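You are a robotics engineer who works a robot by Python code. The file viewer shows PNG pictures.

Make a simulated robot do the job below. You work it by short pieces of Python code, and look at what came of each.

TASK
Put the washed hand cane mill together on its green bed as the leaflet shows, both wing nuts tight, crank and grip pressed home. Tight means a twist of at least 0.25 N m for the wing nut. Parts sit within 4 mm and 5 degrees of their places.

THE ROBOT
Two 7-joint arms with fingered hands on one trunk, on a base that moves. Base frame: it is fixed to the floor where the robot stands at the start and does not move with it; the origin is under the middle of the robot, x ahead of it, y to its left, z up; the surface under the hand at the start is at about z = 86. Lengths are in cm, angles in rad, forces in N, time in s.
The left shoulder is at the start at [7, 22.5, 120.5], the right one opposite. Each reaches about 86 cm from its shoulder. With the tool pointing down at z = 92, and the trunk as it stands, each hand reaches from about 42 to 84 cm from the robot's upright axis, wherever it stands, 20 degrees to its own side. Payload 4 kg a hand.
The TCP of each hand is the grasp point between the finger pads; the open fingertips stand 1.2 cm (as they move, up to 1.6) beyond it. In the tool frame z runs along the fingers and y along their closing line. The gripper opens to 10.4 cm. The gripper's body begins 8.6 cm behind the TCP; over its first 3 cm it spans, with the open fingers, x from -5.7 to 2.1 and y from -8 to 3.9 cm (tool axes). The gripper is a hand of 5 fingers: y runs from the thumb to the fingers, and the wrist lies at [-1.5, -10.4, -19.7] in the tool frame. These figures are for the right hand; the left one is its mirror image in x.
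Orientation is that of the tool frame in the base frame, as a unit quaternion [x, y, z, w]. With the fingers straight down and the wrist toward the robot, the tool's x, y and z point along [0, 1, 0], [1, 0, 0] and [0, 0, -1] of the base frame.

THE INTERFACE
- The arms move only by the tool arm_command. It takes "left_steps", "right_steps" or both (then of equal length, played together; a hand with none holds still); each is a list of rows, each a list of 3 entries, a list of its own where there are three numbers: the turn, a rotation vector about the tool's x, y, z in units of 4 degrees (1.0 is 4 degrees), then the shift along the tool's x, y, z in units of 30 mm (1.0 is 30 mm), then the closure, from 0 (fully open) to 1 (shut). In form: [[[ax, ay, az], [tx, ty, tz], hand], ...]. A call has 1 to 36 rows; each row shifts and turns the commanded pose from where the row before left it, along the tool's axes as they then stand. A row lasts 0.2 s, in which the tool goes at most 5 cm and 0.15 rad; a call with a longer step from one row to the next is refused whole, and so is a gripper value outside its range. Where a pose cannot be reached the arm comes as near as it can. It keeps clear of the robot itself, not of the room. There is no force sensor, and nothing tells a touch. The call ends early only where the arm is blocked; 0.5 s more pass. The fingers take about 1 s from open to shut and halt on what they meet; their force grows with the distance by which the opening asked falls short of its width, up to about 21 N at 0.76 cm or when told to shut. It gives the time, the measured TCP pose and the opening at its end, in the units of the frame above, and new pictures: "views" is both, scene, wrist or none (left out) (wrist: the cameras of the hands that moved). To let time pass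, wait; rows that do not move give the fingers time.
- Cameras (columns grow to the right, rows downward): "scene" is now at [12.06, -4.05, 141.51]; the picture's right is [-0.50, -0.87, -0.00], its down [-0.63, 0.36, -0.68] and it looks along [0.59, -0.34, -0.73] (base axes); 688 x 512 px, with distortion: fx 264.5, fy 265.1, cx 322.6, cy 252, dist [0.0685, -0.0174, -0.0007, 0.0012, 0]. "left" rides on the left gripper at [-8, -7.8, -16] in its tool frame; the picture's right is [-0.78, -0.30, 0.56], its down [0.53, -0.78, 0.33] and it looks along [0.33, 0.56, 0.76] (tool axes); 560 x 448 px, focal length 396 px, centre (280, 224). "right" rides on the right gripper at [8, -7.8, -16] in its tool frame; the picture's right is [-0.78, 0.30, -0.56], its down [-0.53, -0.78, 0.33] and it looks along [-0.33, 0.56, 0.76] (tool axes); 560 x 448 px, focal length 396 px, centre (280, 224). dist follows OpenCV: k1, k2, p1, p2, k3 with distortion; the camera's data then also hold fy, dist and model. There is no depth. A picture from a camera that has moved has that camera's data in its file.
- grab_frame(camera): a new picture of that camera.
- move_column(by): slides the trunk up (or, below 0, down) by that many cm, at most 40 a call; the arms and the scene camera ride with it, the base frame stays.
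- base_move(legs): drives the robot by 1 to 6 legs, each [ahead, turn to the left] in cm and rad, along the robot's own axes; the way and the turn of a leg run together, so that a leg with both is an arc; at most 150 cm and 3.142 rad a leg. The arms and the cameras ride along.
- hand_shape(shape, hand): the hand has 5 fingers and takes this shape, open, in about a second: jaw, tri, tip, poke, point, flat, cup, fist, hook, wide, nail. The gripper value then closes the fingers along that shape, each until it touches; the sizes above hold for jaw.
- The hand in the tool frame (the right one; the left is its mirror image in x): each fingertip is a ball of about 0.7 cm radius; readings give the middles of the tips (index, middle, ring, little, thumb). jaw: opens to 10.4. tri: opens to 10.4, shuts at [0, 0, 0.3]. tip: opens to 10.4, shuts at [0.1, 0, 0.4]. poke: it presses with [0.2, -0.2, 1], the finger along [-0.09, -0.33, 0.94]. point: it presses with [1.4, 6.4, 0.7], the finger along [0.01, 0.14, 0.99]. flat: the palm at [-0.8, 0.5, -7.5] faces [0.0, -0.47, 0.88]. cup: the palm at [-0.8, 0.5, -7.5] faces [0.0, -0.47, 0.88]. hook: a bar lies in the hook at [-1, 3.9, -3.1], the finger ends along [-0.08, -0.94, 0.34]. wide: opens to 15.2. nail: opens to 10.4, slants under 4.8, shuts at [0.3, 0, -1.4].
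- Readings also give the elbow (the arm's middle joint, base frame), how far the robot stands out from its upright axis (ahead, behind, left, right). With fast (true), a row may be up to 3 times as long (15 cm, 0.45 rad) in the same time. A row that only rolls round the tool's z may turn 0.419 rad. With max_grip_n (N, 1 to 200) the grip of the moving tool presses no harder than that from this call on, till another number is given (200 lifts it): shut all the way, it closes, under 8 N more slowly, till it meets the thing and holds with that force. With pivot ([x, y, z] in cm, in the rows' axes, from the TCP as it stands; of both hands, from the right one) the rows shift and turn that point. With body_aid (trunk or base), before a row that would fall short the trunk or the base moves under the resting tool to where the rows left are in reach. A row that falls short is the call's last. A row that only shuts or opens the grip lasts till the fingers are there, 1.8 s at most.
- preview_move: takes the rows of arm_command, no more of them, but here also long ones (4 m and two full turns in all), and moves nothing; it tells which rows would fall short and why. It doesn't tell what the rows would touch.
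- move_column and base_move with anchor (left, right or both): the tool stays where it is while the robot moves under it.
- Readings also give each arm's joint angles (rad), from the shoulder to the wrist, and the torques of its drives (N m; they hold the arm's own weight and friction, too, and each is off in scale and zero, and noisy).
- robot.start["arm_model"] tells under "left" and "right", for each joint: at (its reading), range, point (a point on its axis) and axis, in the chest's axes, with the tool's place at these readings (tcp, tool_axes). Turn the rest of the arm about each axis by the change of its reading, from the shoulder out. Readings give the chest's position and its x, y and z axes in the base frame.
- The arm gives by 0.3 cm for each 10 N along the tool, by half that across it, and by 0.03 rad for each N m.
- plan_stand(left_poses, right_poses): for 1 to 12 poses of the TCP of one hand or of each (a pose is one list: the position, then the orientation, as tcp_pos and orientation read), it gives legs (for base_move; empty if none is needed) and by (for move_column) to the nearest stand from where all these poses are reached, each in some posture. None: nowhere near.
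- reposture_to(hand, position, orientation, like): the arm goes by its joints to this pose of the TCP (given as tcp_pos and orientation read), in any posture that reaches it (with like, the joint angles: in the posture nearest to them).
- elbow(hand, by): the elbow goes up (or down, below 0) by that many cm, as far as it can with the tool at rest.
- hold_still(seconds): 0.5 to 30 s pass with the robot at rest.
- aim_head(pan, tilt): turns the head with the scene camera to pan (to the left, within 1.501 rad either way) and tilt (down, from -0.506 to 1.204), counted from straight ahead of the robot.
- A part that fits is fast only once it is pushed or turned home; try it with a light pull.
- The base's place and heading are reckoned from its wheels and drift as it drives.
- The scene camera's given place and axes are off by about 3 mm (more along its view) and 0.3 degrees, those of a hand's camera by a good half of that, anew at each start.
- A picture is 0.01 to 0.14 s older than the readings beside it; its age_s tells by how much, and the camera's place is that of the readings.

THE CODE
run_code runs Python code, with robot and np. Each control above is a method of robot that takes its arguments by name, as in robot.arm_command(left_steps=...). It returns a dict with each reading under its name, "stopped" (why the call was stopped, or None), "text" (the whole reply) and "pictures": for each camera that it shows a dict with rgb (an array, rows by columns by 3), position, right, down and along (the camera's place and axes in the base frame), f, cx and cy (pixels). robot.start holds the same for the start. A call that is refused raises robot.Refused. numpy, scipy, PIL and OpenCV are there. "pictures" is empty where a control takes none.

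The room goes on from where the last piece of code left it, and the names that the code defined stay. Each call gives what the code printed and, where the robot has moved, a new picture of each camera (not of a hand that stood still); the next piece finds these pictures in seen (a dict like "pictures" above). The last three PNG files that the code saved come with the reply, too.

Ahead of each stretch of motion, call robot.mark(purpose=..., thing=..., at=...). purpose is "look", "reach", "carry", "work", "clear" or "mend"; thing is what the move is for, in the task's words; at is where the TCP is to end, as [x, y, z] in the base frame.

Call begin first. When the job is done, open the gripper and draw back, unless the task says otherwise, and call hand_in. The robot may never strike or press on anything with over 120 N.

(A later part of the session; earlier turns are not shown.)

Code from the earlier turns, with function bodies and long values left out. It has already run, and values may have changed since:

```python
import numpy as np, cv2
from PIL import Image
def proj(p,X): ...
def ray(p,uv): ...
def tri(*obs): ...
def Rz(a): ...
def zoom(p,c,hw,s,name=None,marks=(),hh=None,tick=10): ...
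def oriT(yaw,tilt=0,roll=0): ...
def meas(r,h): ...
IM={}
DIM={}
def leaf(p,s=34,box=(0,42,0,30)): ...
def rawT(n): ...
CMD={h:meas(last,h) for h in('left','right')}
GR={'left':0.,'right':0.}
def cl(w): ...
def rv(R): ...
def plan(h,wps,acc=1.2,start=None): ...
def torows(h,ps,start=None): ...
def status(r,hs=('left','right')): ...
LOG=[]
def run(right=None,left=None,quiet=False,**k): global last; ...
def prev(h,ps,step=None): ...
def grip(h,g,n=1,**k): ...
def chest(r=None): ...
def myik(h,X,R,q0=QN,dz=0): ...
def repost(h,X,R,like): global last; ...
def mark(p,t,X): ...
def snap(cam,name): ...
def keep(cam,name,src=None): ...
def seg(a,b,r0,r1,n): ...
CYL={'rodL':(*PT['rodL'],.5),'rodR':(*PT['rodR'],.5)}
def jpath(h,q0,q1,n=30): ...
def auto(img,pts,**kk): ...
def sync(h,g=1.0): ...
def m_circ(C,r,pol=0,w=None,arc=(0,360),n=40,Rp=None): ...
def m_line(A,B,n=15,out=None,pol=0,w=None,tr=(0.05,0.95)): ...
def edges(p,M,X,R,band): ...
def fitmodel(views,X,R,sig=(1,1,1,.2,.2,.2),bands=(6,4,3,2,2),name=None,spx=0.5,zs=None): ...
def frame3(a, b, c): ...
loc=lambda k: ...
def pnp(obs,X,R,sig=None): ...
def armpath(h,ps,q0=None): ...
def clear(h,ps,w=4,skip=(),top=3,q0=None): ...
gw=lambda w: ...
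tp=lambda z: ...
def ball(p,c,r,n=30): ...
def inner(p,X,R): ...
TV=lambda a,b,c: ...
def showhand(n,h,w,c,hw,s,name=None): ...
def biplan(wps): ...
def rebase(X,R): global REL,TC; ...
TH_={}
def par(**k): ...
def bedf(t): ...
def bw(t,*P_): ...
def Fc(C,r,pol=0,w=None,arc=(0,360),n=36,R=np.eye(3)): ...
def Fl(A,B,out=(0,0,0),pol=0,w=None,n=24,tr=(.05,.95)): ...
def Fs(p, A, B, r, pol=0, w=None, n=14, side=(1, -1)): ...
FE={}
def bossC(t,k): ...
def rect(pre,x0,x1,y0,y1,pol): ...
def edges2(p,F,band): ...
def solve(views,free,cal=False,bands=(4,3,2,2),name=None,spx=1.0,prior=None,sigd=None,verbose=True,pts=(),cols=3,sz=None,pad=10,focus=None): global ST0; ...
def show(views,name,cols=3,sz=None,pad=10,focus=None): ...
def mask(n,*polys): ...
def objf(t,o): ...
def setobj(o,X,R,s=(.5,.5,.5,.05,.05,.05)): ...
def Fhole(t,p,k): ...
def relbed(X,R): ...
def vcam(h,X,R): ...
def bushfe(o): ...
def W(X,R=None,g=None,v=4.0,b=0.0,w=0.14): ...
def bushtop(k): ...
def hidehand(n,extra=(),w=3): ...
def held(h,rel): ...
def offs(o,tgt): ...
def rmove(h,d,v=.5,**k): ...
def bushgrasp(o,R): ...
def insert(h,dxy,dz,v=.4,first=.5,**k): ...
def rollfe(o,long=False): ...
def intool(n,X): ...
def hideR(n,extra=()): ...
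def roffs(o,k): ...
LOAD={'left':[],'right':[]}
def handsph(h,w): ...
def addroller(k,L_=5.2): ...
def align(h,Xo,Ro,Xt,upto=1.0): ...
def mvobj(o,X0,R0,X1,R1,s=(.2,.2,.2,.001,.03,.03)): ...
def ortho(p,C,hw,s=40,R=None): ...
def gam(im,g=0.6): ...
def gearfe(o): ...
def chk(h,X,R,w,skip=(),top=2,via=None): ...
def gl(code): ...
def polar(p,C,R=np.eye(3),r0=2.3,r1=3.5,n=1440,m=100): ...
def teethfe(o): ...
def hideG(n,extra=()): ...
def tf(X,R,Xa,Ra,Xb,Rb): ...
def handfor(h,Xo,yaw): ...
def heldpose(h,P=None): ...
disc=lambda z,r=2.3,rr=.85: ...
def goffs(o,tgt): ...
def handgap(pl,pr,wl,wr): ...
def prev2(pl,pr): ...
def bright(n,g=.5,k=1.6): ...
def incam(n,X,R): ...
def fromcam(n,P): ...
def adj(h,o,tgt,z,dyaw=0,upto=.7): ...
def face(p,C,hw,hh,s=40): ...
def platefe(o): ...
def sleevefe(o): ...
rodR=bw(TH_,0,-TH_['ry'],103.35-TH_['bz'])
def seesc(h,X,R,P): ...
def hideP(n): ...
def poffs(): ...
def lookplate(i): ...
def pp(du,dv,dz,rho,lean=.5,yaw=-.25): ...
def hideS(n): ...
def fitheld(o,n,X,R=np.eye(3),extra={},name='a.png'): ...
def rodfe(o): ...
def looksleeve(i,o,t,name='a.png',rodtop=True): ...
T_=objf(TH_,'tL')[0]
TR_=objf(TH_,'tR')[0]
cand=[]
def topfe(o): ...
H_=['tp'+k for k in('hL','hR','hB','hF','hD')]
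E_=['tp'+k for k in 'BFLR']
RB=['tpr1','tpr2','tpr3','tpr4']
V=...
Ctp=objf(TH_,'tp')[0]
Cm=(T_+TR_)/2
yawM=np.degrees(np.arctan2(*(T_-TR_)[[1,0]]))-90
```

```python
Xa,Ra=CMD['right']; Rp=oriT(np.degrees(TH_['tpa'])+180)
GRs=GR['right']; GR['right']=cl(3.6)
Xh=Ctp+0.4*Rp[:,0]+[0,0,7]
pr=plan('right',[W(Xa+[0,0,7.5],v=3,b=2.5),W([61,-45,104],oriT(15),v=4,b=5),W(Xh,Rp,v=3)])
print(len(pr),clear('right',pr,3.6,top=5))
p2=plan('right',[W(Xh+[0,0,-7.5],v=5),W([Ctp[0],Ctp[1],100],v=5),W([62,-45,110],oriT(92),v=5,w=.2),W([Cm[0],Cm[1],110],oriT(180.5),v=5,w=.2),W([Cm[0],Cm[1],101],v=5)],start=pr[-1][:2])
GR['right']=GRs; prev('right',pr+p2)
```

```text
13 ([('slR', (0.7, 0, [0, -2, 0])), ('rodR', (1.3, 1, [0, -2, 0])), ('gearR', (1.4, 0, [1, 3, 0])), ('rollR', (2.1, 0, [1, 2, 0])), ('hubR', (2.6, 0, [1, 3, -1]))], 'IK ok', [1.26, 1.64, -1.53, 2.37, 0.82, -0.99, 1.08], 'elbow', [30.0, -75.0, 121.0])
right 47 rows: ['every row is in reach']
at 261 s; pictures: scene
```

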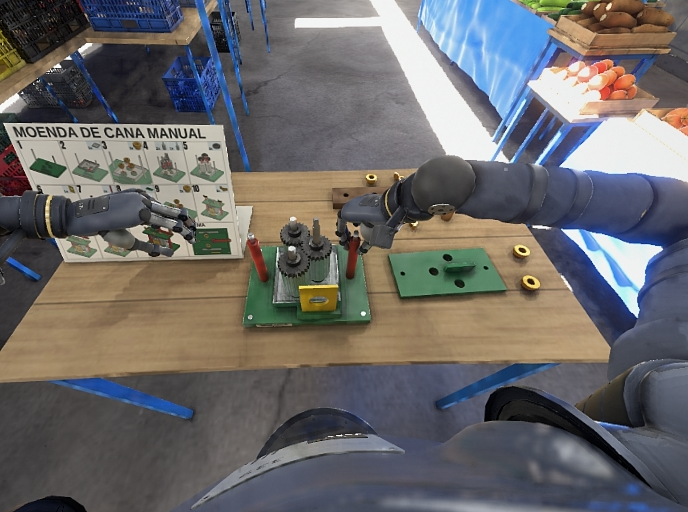

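```python
mark('clear','red sleeve',Xa+[0,0,7]); grip('right',cl(3.6),quiet=True)
mark('reach','top plate',Xh-[0,0,7.5])
pr=plan('right',[W(Xa+[0,0,7.5],v=3,b=2.5),W([61,-45,104],oriT(15),cl(7),v=4,b=5),W(Xh,Rp,0.0,v=3)])
run(right=pr)
last=robot.hand_shape(shape='wide',hand='right'); LOG.append({a:b for a,b in last.items() if a!='pictures'}); GR['right']=0.0
print(last['right_fingertips'],last['right_grip_width'],meas(last,'right')[0])
s=snap('scene','S73'); r=snap('right','R73'); l=snap('left','L73')
Image.fromarray(np.hstack([zoom(s,(455,260),70,5),zoom(l,(414,70),70,5)])).save('a.png')
```

```text
right X [ 60.86 -50.4   94.19] ypr [ 3.84 -0.25  0.04] err [0.01 0.08 0.02] [0.02 0.26 0.22] w 10.04 q [ 1.18  1.65 -1.45  2.37  0.83 -0.98  1.07]
t 266.2 chest [ 14.52 -21.77 120.33] stopped None
[[0.6, 8.11, -1.2], [-1.07, 8.01, -1.15], [-2.86, 7.39, -1.03], [-4.61, 7.04, -3.04], [0.22, -8.3, -1.41]] 12.55 [ 60.85 -50.38  94.23]
at 267 s; pictures: scene, right, a.png
```

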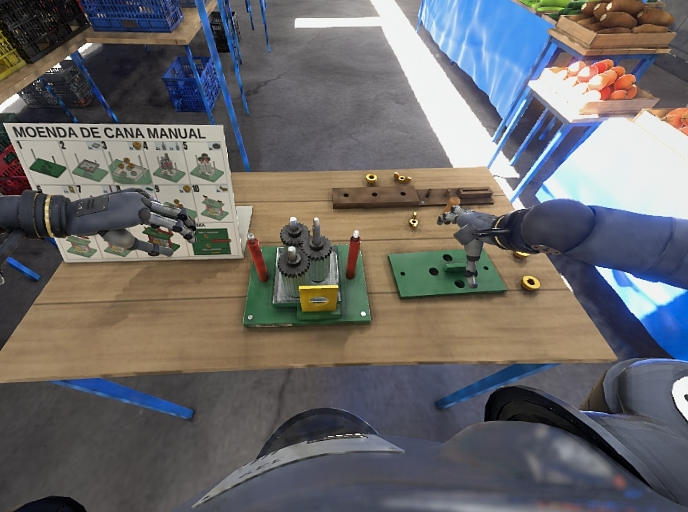

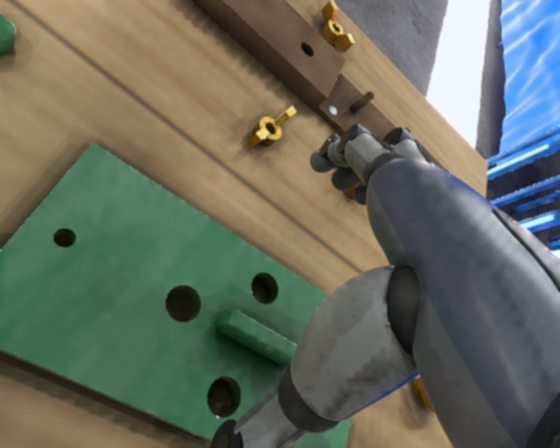

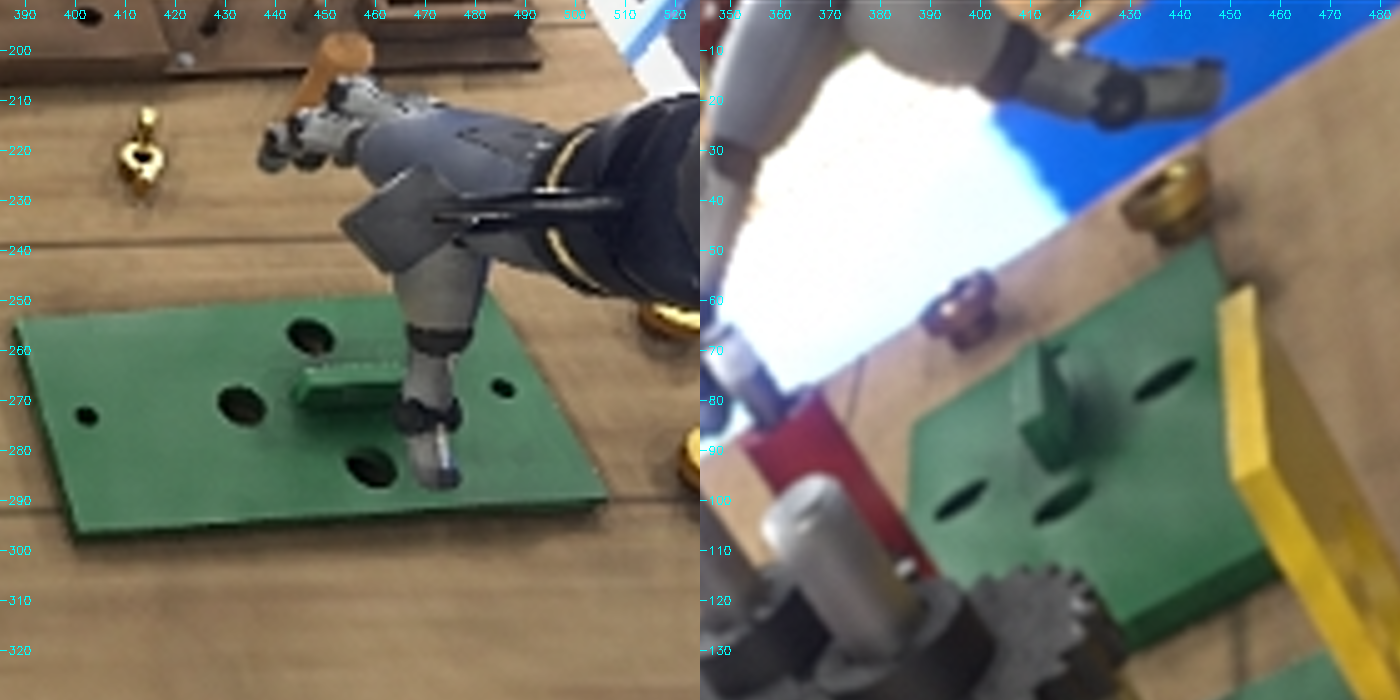

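```python
Xt,Rt=meas(last,'right')
for nm,a,b in(('IP',(428,11),(470.5,273)),('tip',(445,7),(472,284))):
    X_,e=tri((IM['L73'],np.array(a,float)),(IM['S73'],np.array(b,float))); print(nm,Rt.T@(X_-Xt),e)
for L_ in LOG[:3]+LOG[-2:]: print(L_['right_shape'],L_['right_grip_width'],L_['right_fingertips'])
print(robot.start['right_fingertips'])
Image.fromarray(np.hstack([IM['R0']['rgb'],IM['R73']['rgb']])).save('a.png')
Image.fromarray(cv2.resize(IM['S0']['rgb'],None,fx=2,fy=2,interpolation=cv2.INTER_CUBIC)).save('b.png')
zoom(IM['L73'],(370,40),100,6,'c.png',hh=45);
```

```text
IP [ 1.18 -7.5  -3.62] [[-0.3, 0.0], [0.0, 0.2]]
tip [ 1.41 -9.49 -2.8 ] [[-0.9, 0.1], [0.0, 0.6]]
tri 2.75 [[0.96, 2.13, 0.41], [-0.83, 2.07, 0.47], [-2.42, -0.7, -5.46], [-3.7, -0.82, -6.13], [-0.01, -2.09, 0.35]]
tri 2.37 [[0.89, 1.86, 0.48], [-0.76, 1.85, 0.47], [-2.52, -0.67, -5.61], [-3.7, -0.82, -6.13], [0.05, -1.97, 0.27]]
tri 0.0 [[0.77, 0.48, 0.36], [-0.89, 0.56, 0.35], [-2.5, -0.63, -5.69], [-3.78, -0.81, -6.31], [0.03, -0.77, 0.3]]
tri 10.04 [[0.91, 5.91, 0.3], [-0.89, 5.97, 0.42], [-2.5, -0.69, -5.65], [-3.62, -0.82, -6.24], [0.03, -5.93, 0.2]]
wide 12.55 [[0.6, 8.11, -1.2], [-1.07, 8.01, -1.15], [-2.86, 7.39, -1.03], [-4.61, 7.04, -3.04], [0.22, -8.3, -1.41]]
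[[0.65, 5.78, 0.28], [-1.15, 5.92, 0.35], [-2.84, 5.96, -0.02], [-4.34, 5.66, -1.91], [-0.02, -5.96, 0.23]]
at 267 s; pictures: a.png, b.png, c.png
```

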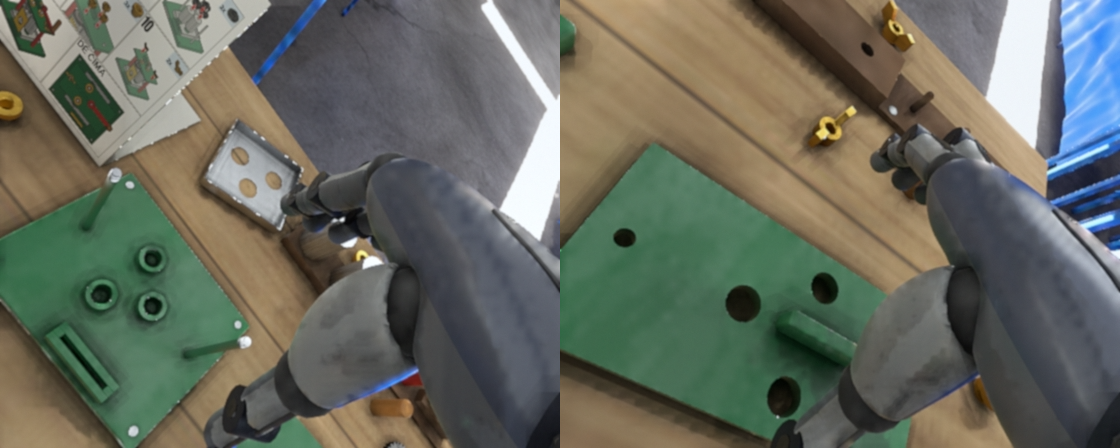

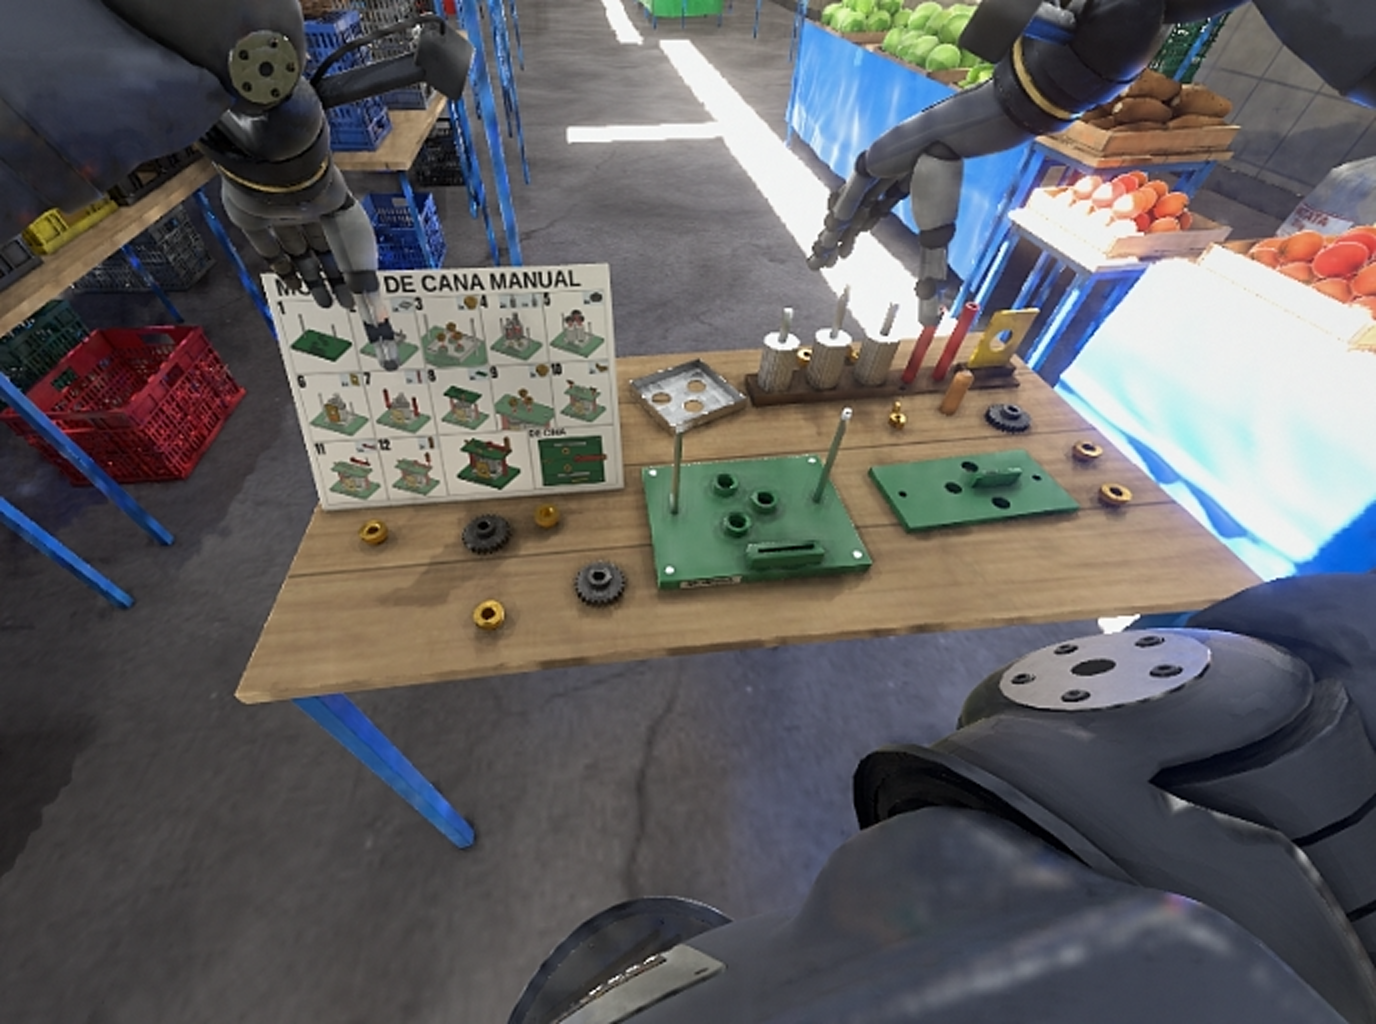

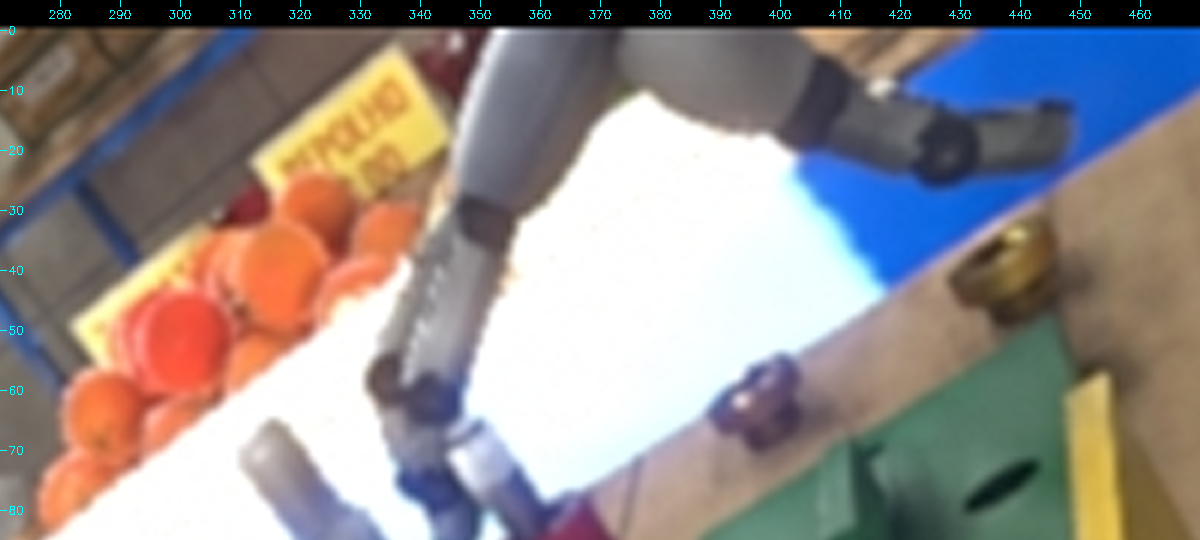

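```python
def toolray(n,uv,x):
    p=IM[n]; Xt,Rt=p['tool']; o=Rt.T@(p['position']-Xt); d=Rt.T@ray(p,np.array(uv,float)); return o+d*(x-o[0])/d[0]
print(IM['R0'].keys())
if 'tool' not in IM['R0']: IM['R0']['tool']=meas(robot.start,'right')
Image.fromarray(np.hstack([gam(zoom(IM[n],(260,388),60,4)) for n in('R69','R0','R73')])).save('a.png')
```

```text
dict_keys(['position', 'right', 'down', 'along', 'f', 'cx', 'cy', 'age_s', 'rgb', 'cam', 'pos0', 'R0', 'stand', '_f'])
at 267 s; pictures: a.png
```

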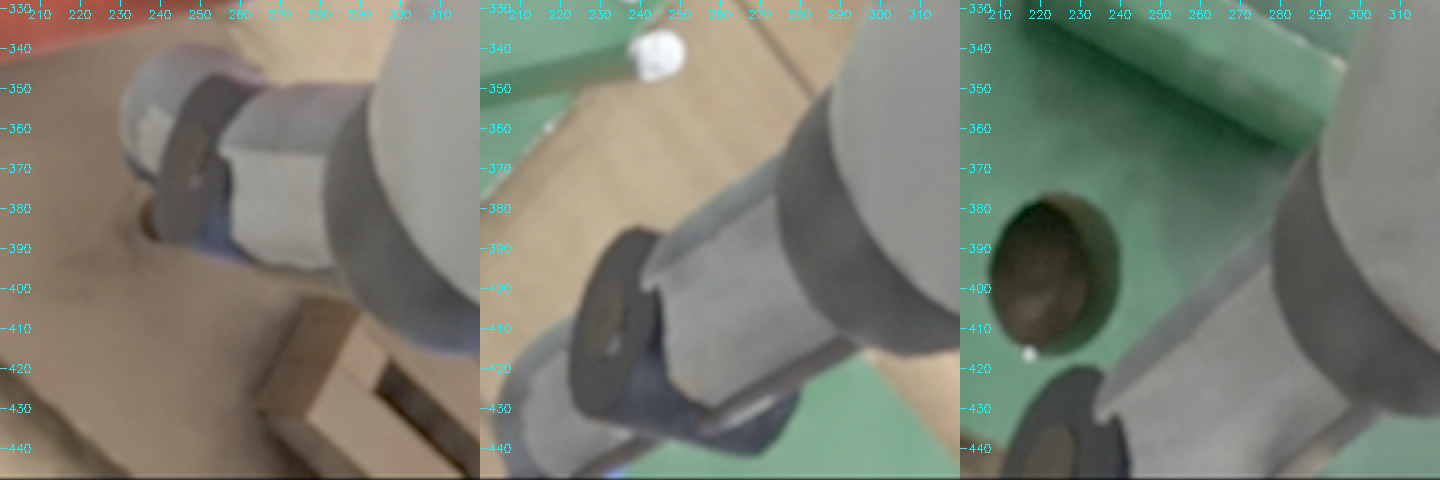

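```python
for n,uv,tip in(('R69',(248.5,367),(-3.0,.3)),('R0',(233.5,408),(-5.96,.23)),('R73',(223,444),(-8.3,-1.41))):
    J=toolray(n,uv,1.1); d=np.array(tip)-J[1:]; print(n,J,'len',np.linalg.norm(d),'outward slant',np.degrees(np.arctan2(-d[0],d[1])))
```

```text
R69 [ 1.1  -4.   -1.94] len 2.45032211300237 outward slant -24.048499446562403
R0 [ 1.1  -6.47 -2.88] len 3.1549942943976785 outward slant -9.347452069944746
R73 [ 1.1  -6.74 -2.55] len 1.9340693082010454 outward slant 53.706519010107215
at 267 s; pictures: none, as the robot has not moved
```

```python
hideR('R73',[[(205,448),(215,420),(280,365),(300,345),(330,448)],[(305,120),(420,120),(420,210),(305,200)]])
solve({'R73':['tphR','tphD','tphB','tphF','tpF','tpR','tpB','tpr3']},[],verbose=True)
ct=intool('R73',Ctp); print(ct)
Xa,Ra=CMD['right']; Rq=oriT(np.degrees(TH_['tpa'])+180,-1.7)
Xg=Xa+Ra@(ct*[1,1,0]+[.3,0,0]); Xg[2]=Xa[2]-ct[2]-.25; print(Xg)
run(right=plan('right',[W(Xg+[0,0,2.5],Rq,.11,v=2),W(Xg,v=.8)]))
print(last['right_fingertips'],last['right_joint torques'],LOG[-2]['right_joint torques'])
s=snap('scene','S74'); r=snap('right','R74'); l=snap('left','L74')
Image.fromarray(np.hstack([zoom(s,(455,265),50,7),zoom(l,(414,70),70,5)])).save('a.png')
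```

```text
R73 d [-0.06 -0.09 -0.08] [-0.09  0.09  0.02] mad 0.43 tphR:4/20 tphD:11/20 tphB:4/20 tphF:17/20 tpF:25/30 tpR:13/20 tpB:13/30 tpr3:4/4
[-0.67 -0.01  7.11]
[ 60.86 -50.86  86.8 ]
right X [ 60.85 -50.82  86.76] ypr [ 3.84 -1.77  0.26] err [-0.01  0.04 -0.04] [0.25 0.09 0.22] w 13.46 q [ 1.04  1.56 -1.55  2.26  0.6  -0.86  1.21]
t 269.3 chest [ 14.53 -21.77 120.33] stopped None
[[0.59, 7.35, -0.65], [-1.05, 7.42, -0.61], [-2.73, 7.51, -1.06], [-4.3, 6.95, -3.04], [0.01, -7.39, -0.69]] [5.83, 6.6, 6.65, 1.8, -0.46, 0.24, 0.03] [5.63, 4.52, 6.8, 0.73, -0.56, 0.4, 0.01]
at 269 s; pictures: scene, right, a.png
```

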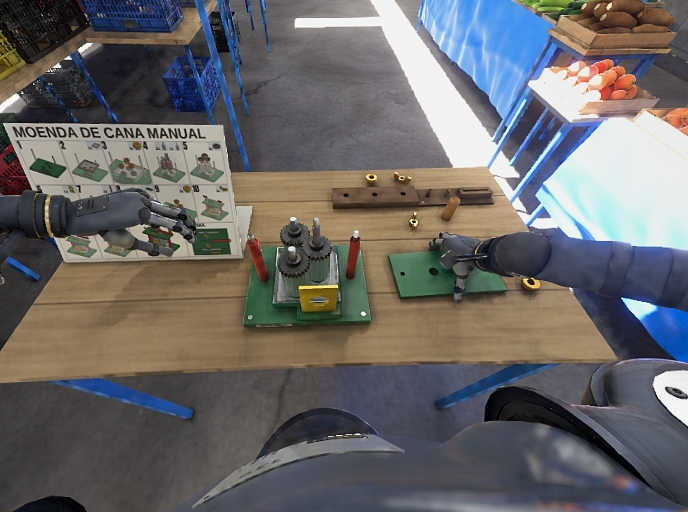

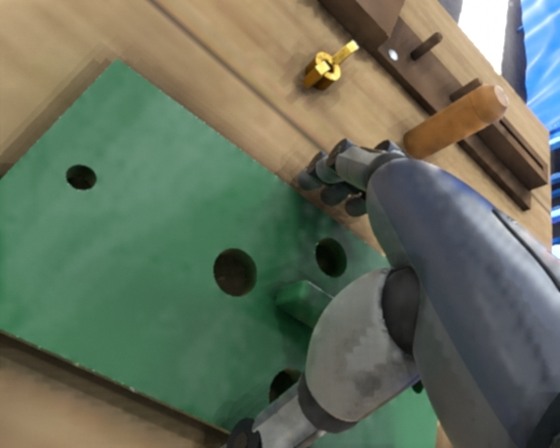

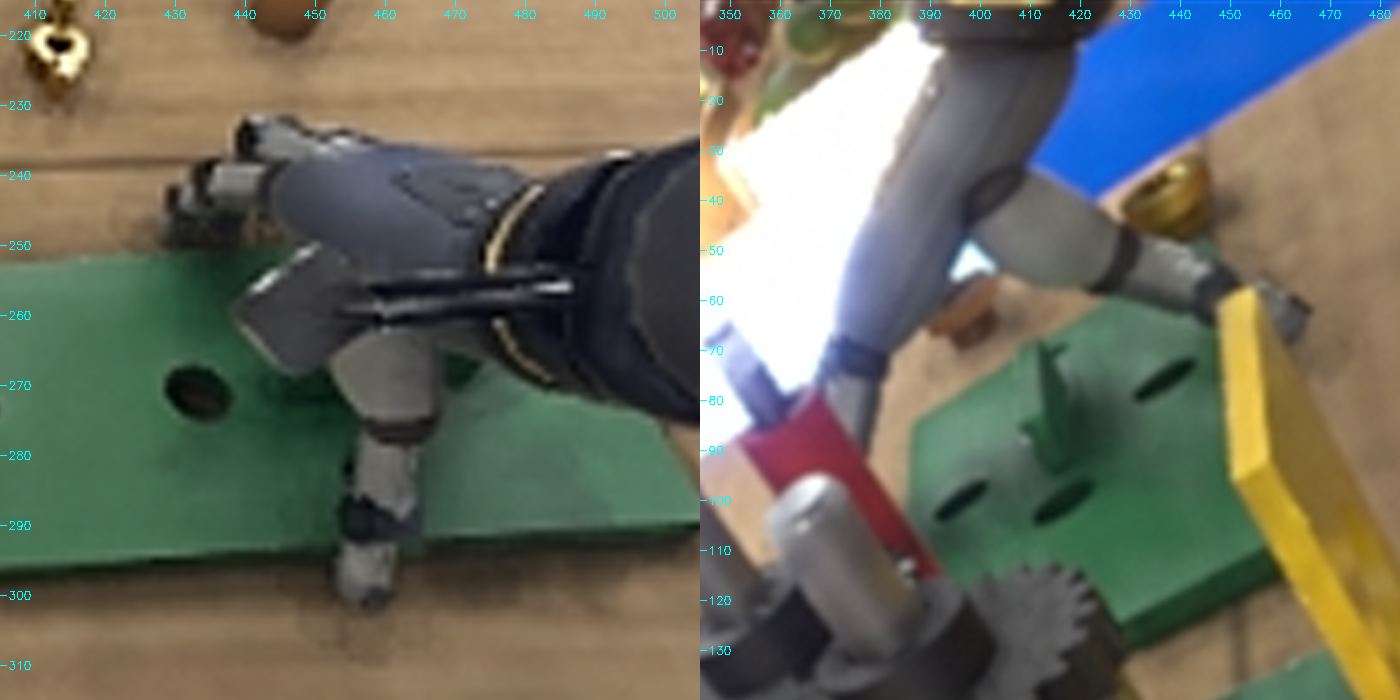

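```python
Xa,Ra=CMD['right']
run(right=[(Xa+[0,0,-.1*k/3],Ra,g) for k,g in enumerate((.16,.2,.25,.30))]+[(Xa+[0,0,-.1],Ra,.30)],max_grip_n=200)
print(last['right_fingertips'],last['right_joint torques'])
s=snap('scene','S75'); r=snap('right','R75'); l=snap('left','L75')
Image.fromarray(np.hstack([zoom(s,(455,265),50,7),zoom(l,(414,70),70,5)])).save('a.png')
```

```text
right X [ 60.95 -50.73  86.8 ] ypr [ 4.   -1.75  0.1 ] err [0.09 0.13 0.1 ] [0.1  0.05 0.38] w 12.14 q [ 1.04  1.56 -1.55  2.26  0.61 -0.86  1.2 ]
t 271.9 chest [ 14.49 -21.75 120.33] stopped None
[[0.59, 6.63, -0.3], [-1.11, 6.56, -0.18], [-2.64, 6.63, -0.29], [-4.3, 6.02, -2.13], [-0.05, -6.3, -0.05]] [5.35, 5.66, 5.7, 1.08, -0.18, 0.19, 0.05]
at 272 s; pictures: scene, right, a.png
```

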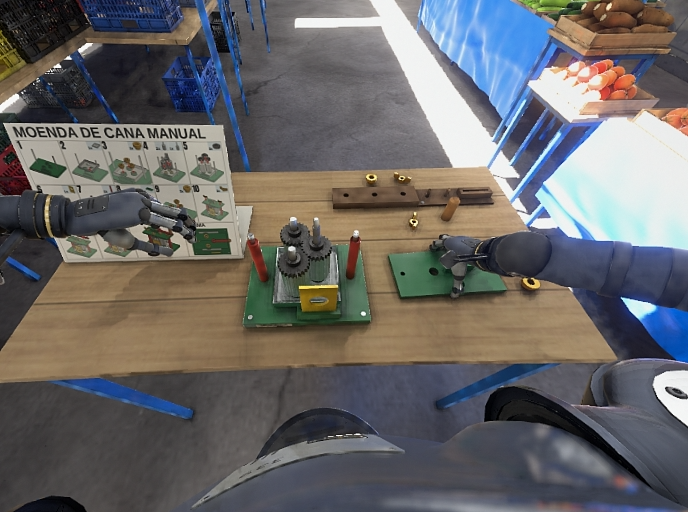

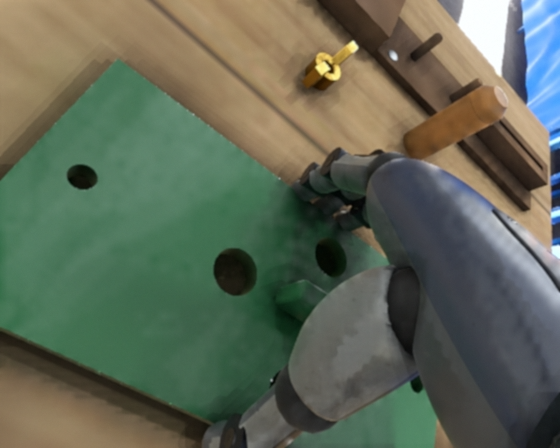

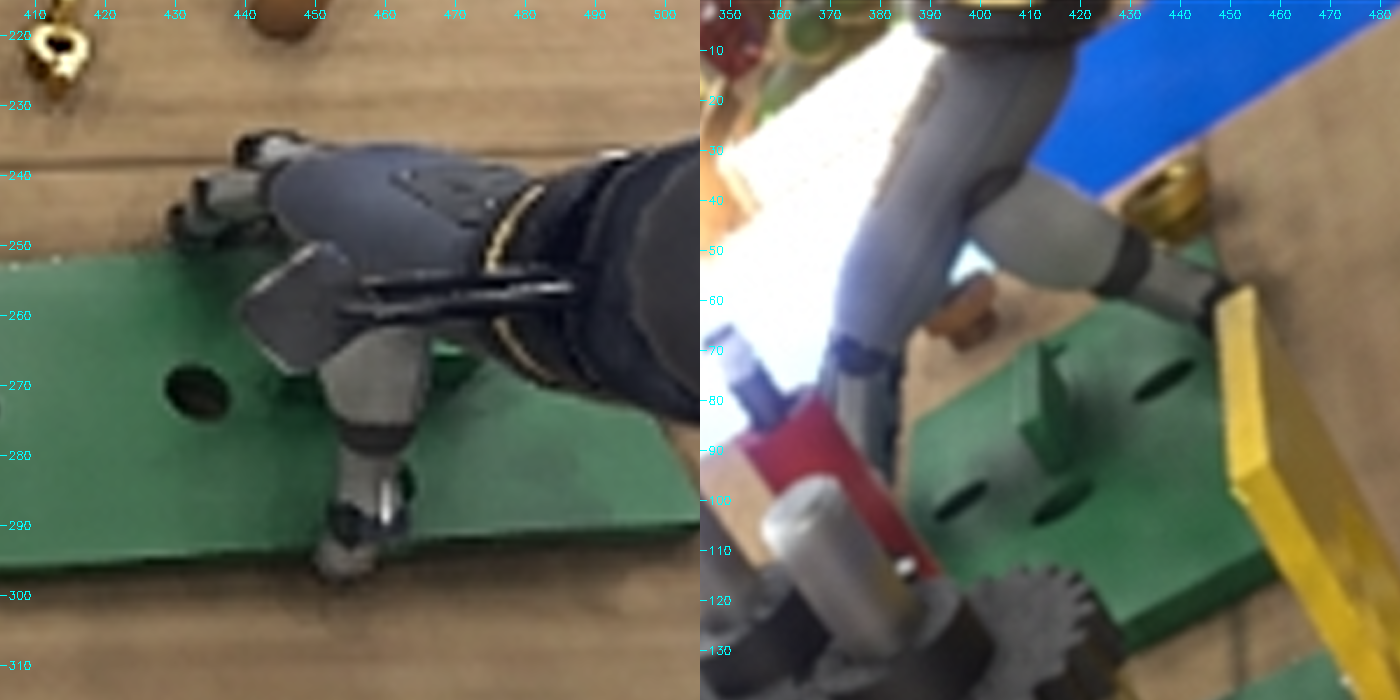

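```python
mark('carry','top plate',[Cm[0],Cm[1],102])
rmove('right',[0,0,1.6],v=.4)
print(last['right_fingertips'],last['right_joint torques'])
s=snap('scene','S76'); r=snap('right','R76'); l=snap('left','L76')
def hideW(n): mask(n,[(285,180),(335,143),(395,148),(560,255),(560,448),(195,448),(205,425),(240,410),(272,380),(295,330),(315,295),(360,270),(388,262),(365,228),(330,230),(300,205)])
hideW('R76'); hideW('R75'); mask('S76',[(425,225),(520,225),(520,272),(470,268),(468,300),(448,300),(448,268),(436,258),(425,250)])
setobj('tp',Ctp+[0,0,1.4],Rz(TH_['tpa']),s=(.3,.3,.5,.03,.06,.06))
V={'R76':['tphR','tphD','tphF','tpF','tpR','tpB','tpBl'],'S76':['tphR','tphD','tpB','tpF','tpR','tpL','tphL','sFL','sFR','eL','eR','gCt'],'L76':['tphD','tphF','tphB','tpR','tpF','tpRl','sFL','sFR','sBL','gCt']}
solve(V,['tp'+k for k in 'xyzabc'],bands=(7,5,3,2,2),name='a.png',focus=['tpB','tpF'],pad=10); print(objf(TH_,'tp')[0]-Ctp,np.degrees([TH_['tp'+k] for k in 'abc']))
```

```text
right X [ 60.84 -50.76  88.57] ypr [ 4.   -1.68  0.19] err [-0.03  0.1   0.27] [ 0.2  -0.01  0.38] w 9.52 q [ 1.06  1.58 -1.52  2.29  0.66 -0.88  1.17]
t 273.2 chest [ 14.51 -21.75 120.32] stopped None
[[0.62, 4.99, 0.5], [-1.12, 5.65, 0.46], [-2.72, 6.11, -0.13], [-4.3, 5.82, -1.99], [-0.07, -4.04, 0.64]] [4.21, 6.37, 5.27, 1.66, -0.16, 0.18, 0.05]
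tpx=60.713(0.054) tpy=-50.579(0.052) tpz=88.699(0.063) tpa=-3.072(0.004) tpb=0.006(0.007) tpc=0.013(0.005)
   R76 d [-0.08 -0.01 -0.03] [-0.    0.06 -0.01] mad 0.71 tphR:2/20 tphD:0/20 tphF:0/20 tpF:3/30 tpR:8/20 tpB:0/30 tpBl:0/30
   S76 d [-0.01 -0.02 -0.05] [-0.03 -0.03  0.03] mad 0.28 tphR:7/20 tphD:3/20 tpB:2/30 tpF:1/30 tpR:18/20 tpL:0/20 tphL:0/20 sFL:20/20 sFR:20/20 eL:24/30 eR:24/30 gCt:58/96
   L76 d [-0.04 -0.09  0.12] [ 0.01  0.09 -0.07] mad 0.34 tphD:9/20 tphF:5/20 tphB:4/20 tpR:1/20 tpF:12/30 tpRl:15/20 sFL:18/20 sFR:19/20 sBL:20/20 gCt:67/96
[-0.16  0.31  1.53] [-176.03    0.36    0.76]
at 274 s; pictures: scene, right, a.png
```

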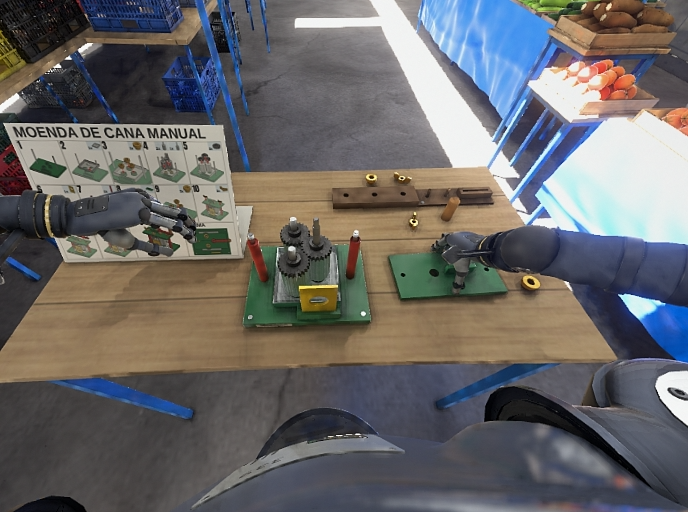

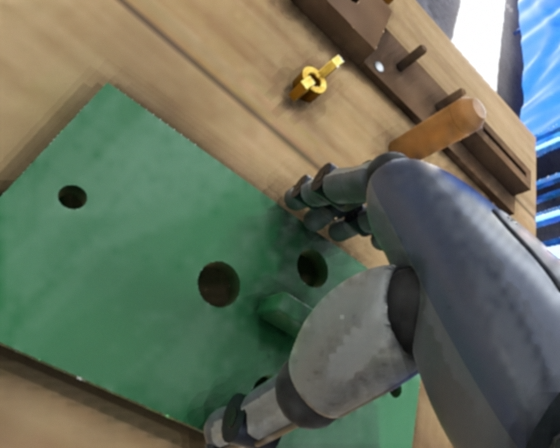

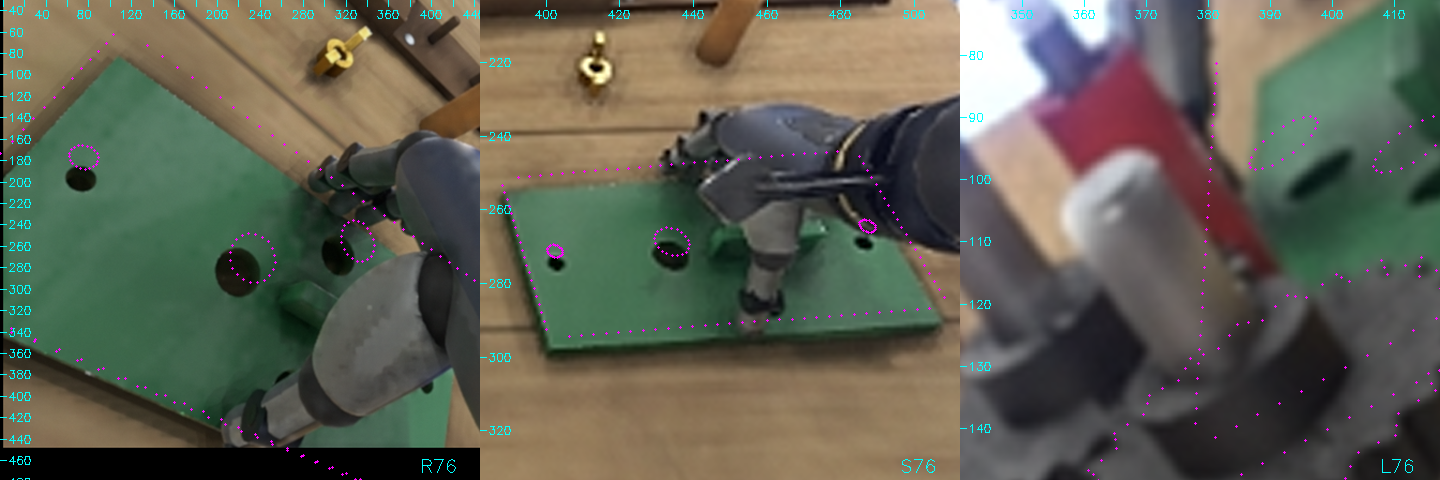

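```python
setobj('tp',Ctp+[-.3,0,0],Rz(TH_['tpa']),s=(.4,.4,.03,.03,.001,.001))
V['R76']+=['tpr3']
solve(V,['tp'+k for k in 'xyza'],bands=(7,5,3,2,2),name='a.png',focus=['tpB','tpF'],pad=10); print(objf(TH_,'tp')[0]-Ctp,np.degrees([TH_['tp'+k] for k in 'abc']))
p=IM['R76']; Xp,Rp_=objf(TH_,'tp')
rb=np.array([Xp+Rp_@[x,y,z] for x in(-.5,.5) for y in(TH_['Qa'],) for z in(0,TH_['Qh'])])
Image.fromarray(np.hstack([gam(zoom(IM[n],c,45,8,marks=list(proj(IM[n],rb+dd)))) for n,c,dd in(('R76',(280,315),0),('R73',(245,335),Ctp-Xp))])).save('b.png')
```

```text
tpx=60.530(0.041) tpy=-50.967(0.042) tpz=87.155(0.024) tpa=-3.082(0.002)
   R76 d [ 0.09 -0.02 -0.11] [-0.01 -0.07  0.  ] mad 0.59 tphR:5/20 tphD:8/20 tphF:13/20 tpF:22/30 tpR:12/20 tpB:5/30 tpBl:5/30 tpr3:1/4
   S76 d [-0.   -0.01 -0.02] [-0.01 -0.02 -0.02] mad 0.17 tphR:20/20 tphD:20/20 tpB:23/30 tpF:11/30 tpR:19/20 tpL:7/20 tphL:6/20 sFL:20/20 sFR:20/20 eL:23/30 eR:24/30 gCt:58/96
   L76 d [-0.04 -0.11  0.13] [ 0.03  0.09 -0.08] mad 0.29 tphD:20/20 tphF:20/20 tphB:18/20 tpR:13/20 tpF:15/30 tpRl:10/20 sFL:18/20 sFR:20/20 sBL:20/20 gCt:67/96
[-0.34 -0.08 -0.01] [-176.56    0.      0.  ]
at 274 s; pictures: a.png, b.png
```

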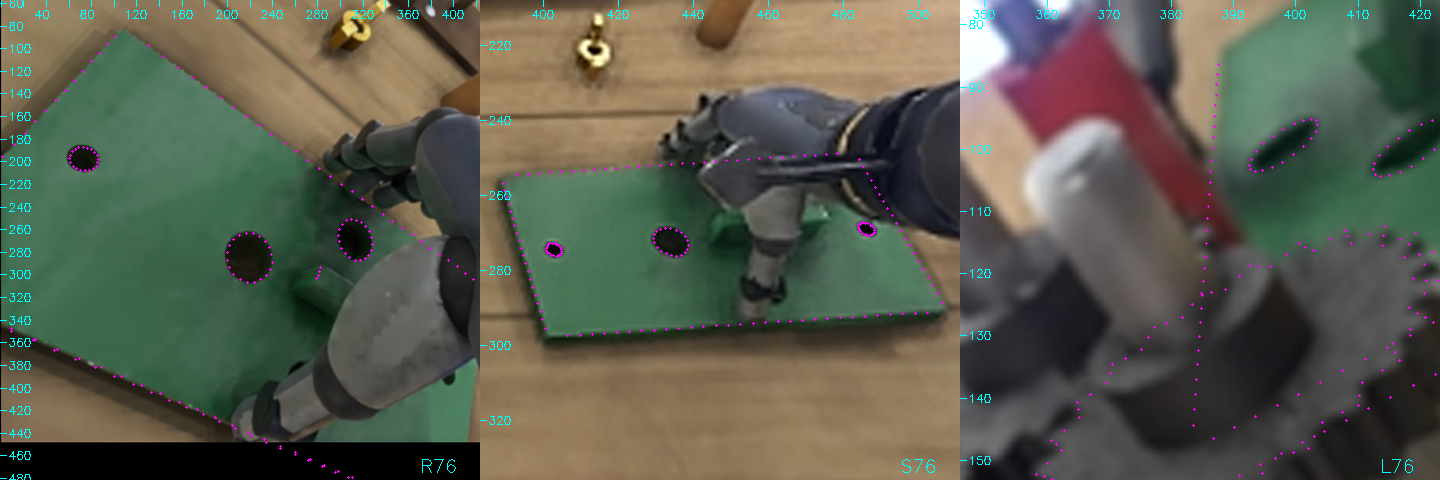

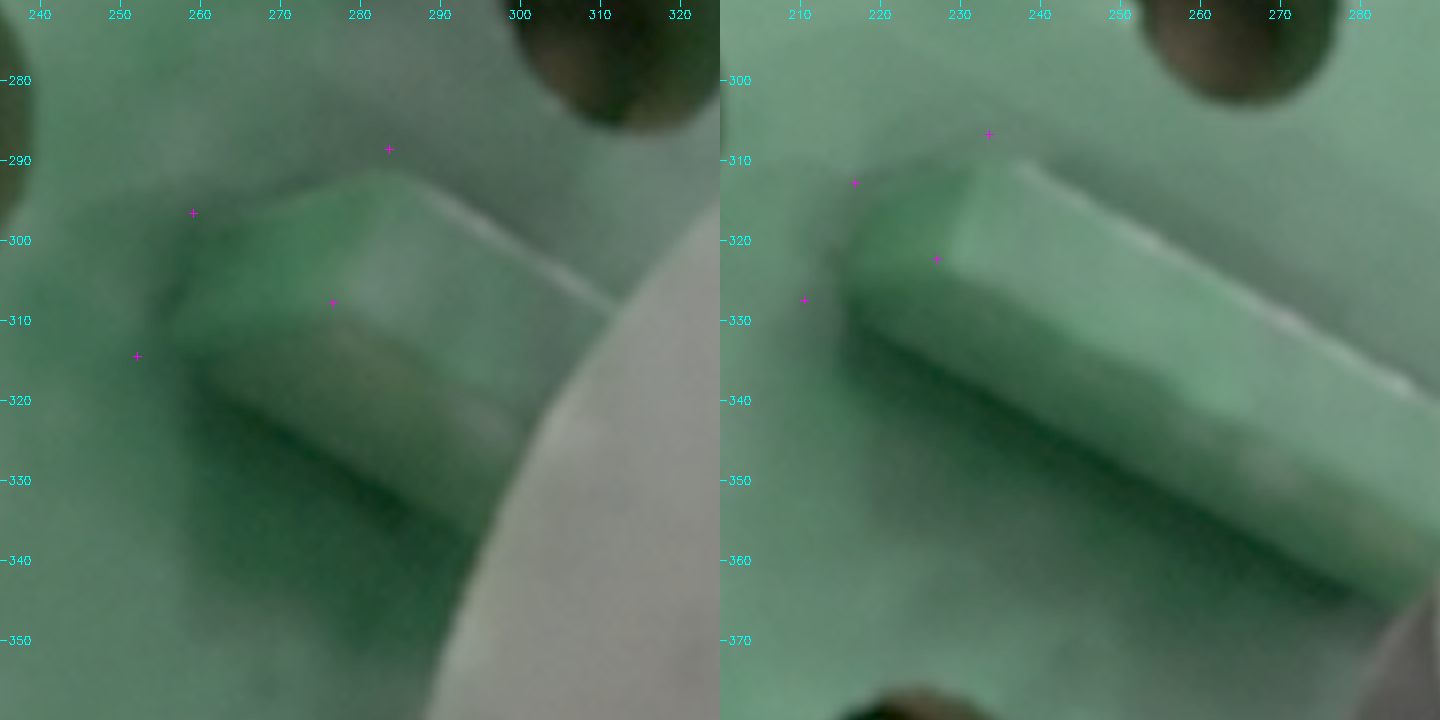

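```python
Ctp2,Rtp2=objf(TH_,'tp'); Rp=oriT(np.degrees(TH_['tpa'])+180,-1)
Xg=Ctp2+Rtp2@[0,1.25,1.55]-DIM['R76'][:3]*[.5,1,.5]
mark('mend','top plate',Xg)
run(right=plan('right',[W(Xg+[0,0,2.6],Rp,v=1.5)]),quiet=True)
last=robot.hand_shape(shape='tri',hand='right'); GR['right']=0.0
run(right=plan('right',[W(Xg+[0,0,1.6],g=cl(4),v=.4),W(Xg,g=cl(2.6),v=.5)]))
s=snap('scene','S77'); r=snap('right','R77'); hideR('R77')
solve({'R77':['tphR','tphD','tphF','tpF','tpR','tpB']},[],bands=(5,3,2,2)); print(intool('R77',Ctp2),last['right_fingertips'],last['right_joint torques'])
Image.fromarray(gam(zoom(r,(270,300),80,5))).save('a.png')
```

```text
right X [ 60.66 -52.07  88.85] ypr [ 3.84 -1.27  0.18] err [0.1  0.13 0.09] [0.17 0.28 0.39] w 2.85 q [ 1.04  1.63 -1.51  2.29  0.67 -0.84  1.14]
t 277.9 chest [ 14.52 -21.77 120.33] stopped None

   R77 d [ 0.13 -0.08  0.01] [-0.08 -0.1   0.01] mad 0.32 tphR:6/20 tphD:5/20 tphF:3/20 tpF:16/30 tpR:9/20 tpB:13/30
[ 1.18 -0.17  1.82] [[0.85, 1.79, 0.36], [-0.78, 1.88, 0.33], [-2.49, -0.69, -5.65], [-3.57, -0.85, -6.31], [0.12, -1.94, 0.16]] [5.24, 6.56, 6.58, 1.3, -0.39, 0.2, 0.02]
at 278 s; pictures: scene, right, a.png
```

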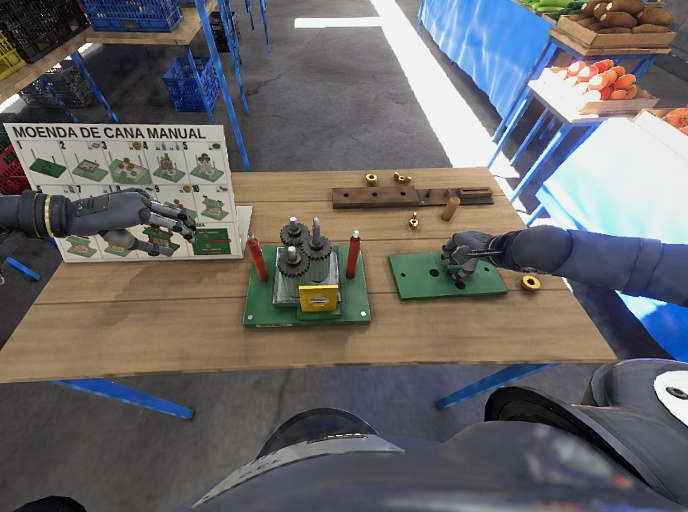

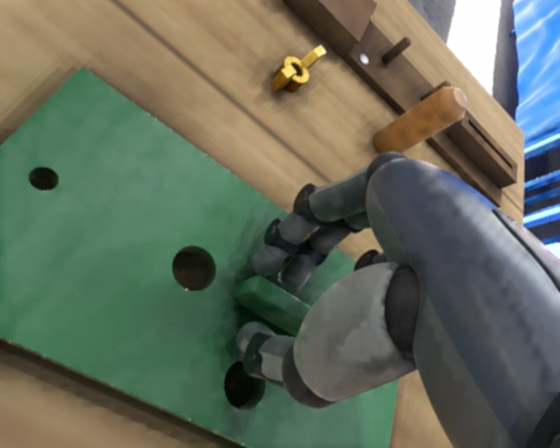

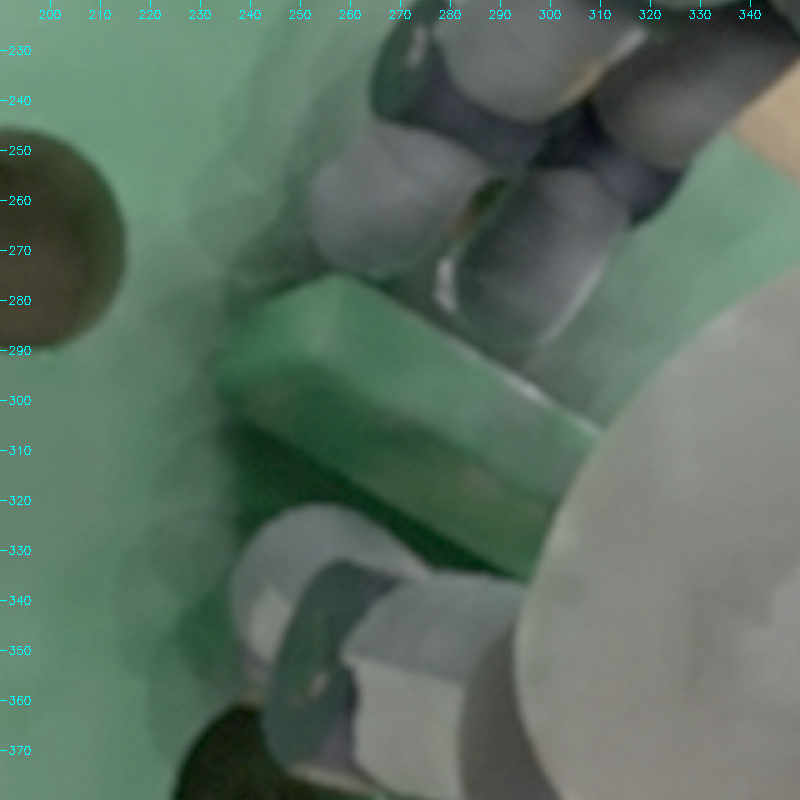

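```python
Xa,Ra=CMD['right']; Xb=Xa+Ra@[-.04,-.08,.2]
run(right=[(Xb,Ra,cl(2)),(Xb,Ra,1.0)],max_grip_n=200); grip('right',1.0,quiet=True)
T0=np.array(last['right_joint torques']); print(last['right_fingertips'],T0); keep('right','R78',robot.grab_frame(camera='right')['pictures'])
mark('carry','top plate',[Cm[0],Cm[1]+1.2,103.9])
rmove('right',[0,0,1.8],v=.4)
print(last['right_fingertips'],last['right_joint torques'])
s=snap('scene','S79'); r=snap('right','R79'); l=snap('left','L79')
hideP('R79'); mask('S79',[(438,225),(520,225),(520,272),(475,268),(472,285),(448,285),(438,262)])
setobj('tp',Ctp2+[0,0,1.2],Rz(TH_['tpa']),s=(.3,.3,.7,.04,.08,.08))
V={'R79':['tphR','tphD','tpF','tpR','tpB'],'S79':['tphR','tphD','tpB','tpF','tpR','tpL','tphL','sFL','sFR','eL','eR','gCt'],'L79':['tphD','tphF','tphB','tpR','tpF','tpRl','sFL','sFR','sBL','gCt']}
solve(V,['tp'+k for k in 'xyzabc'],bands=(9,7,5,3,2,2),name='a.png',focus=['tpB','tpF'],pad=10); print(objf(TH_,'tp')[0]-Ctp2,np.degrees([TH_['tp'+k] for k in 'abc']))
```

```text
right X [ 60.47 -52.01  88.54] ypr [ 3.84 -1.27  0.18] err [-0.    0.23 -0.02] [0.17 0.28 0.39] w 0.58 q [ 1.04  1.63 -1.52  2.28  0.66 -0.84  1.15]
t 279.8 chest [ 14.57 -21.76 120.32] stopped None
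[[0.77, 0.93, 0.37], [-0.89, 0.95, 0.41], [-2.44, -0.53, -6.39], [-3.67, -0.73, -6.89], [-0.05, -0.92, 0.23]] [ 4.44  7.03  5.77  1.63 -0.11  0.03 -0.01]
right X [ 60.45 -52.22  90.36] ypr [ 3.84 -1.24  0.02] err [-0.03  0.02 -0.  ] [0.01 0.24 0.4 ] w 0.52 q [ 1.06  1.66 -1.48  2.31  0.73 -0.87  1.1 ]
t 281.7 chest [ 14.6  -21.78 120.37] stopped None
[[0.77, 0.93, 0.37], [-0.89, 0.95, 0.41], [-2.47, -0.53, -6.53], [-3.69, -0.5, -6.95], [-0.05, -0.92, 0.23]] [8.32, 6.81, 9.93, 1.75, -0.79, 0.74, 0.11]
tpx=60.228(0.042) tpy=-51.018(0.050) tpz=88.884(0.049) tpa=-3.089(0.003) tpb=-0.032(0.006) tpc=0.085(0.005)
   R79 d [0.02 0.02 0.  ] [ 0.01 -0.03  0.04] mad 0.42 tphR:1/20 tphD:10/20 tpF:4/30 tpR:0/20 tpB:13/30
   S79 d [ 0.01 -0.01 -0.01] [-0.03 -0.   -0.01] mad 0.26 tphR:20/20 tphD:18/20 tpB:18/30 tpF:14/30 tpR:20/20 tpL:0/20 tphL:0/20 sFL:20/20 sFR:20/20 eL:23/30 eR:27/30 gCt:57/96
   L79 d [-0.05 -0.06  0.11] [ 0.01  0.08 -0.06] mad 0.29 tphD:18/20 tphF:20/20 tphB:20/20 tpR:4/20 tpF:18/30 tpRl:4/20 sFL:20/20 sFR:18/20 sBL:20/20 gCt:67/96
[-0.3  -0.05  1.73] [-176.98   -1.82    4.86]
at 282 s; pictures: scene, right, a.png
```

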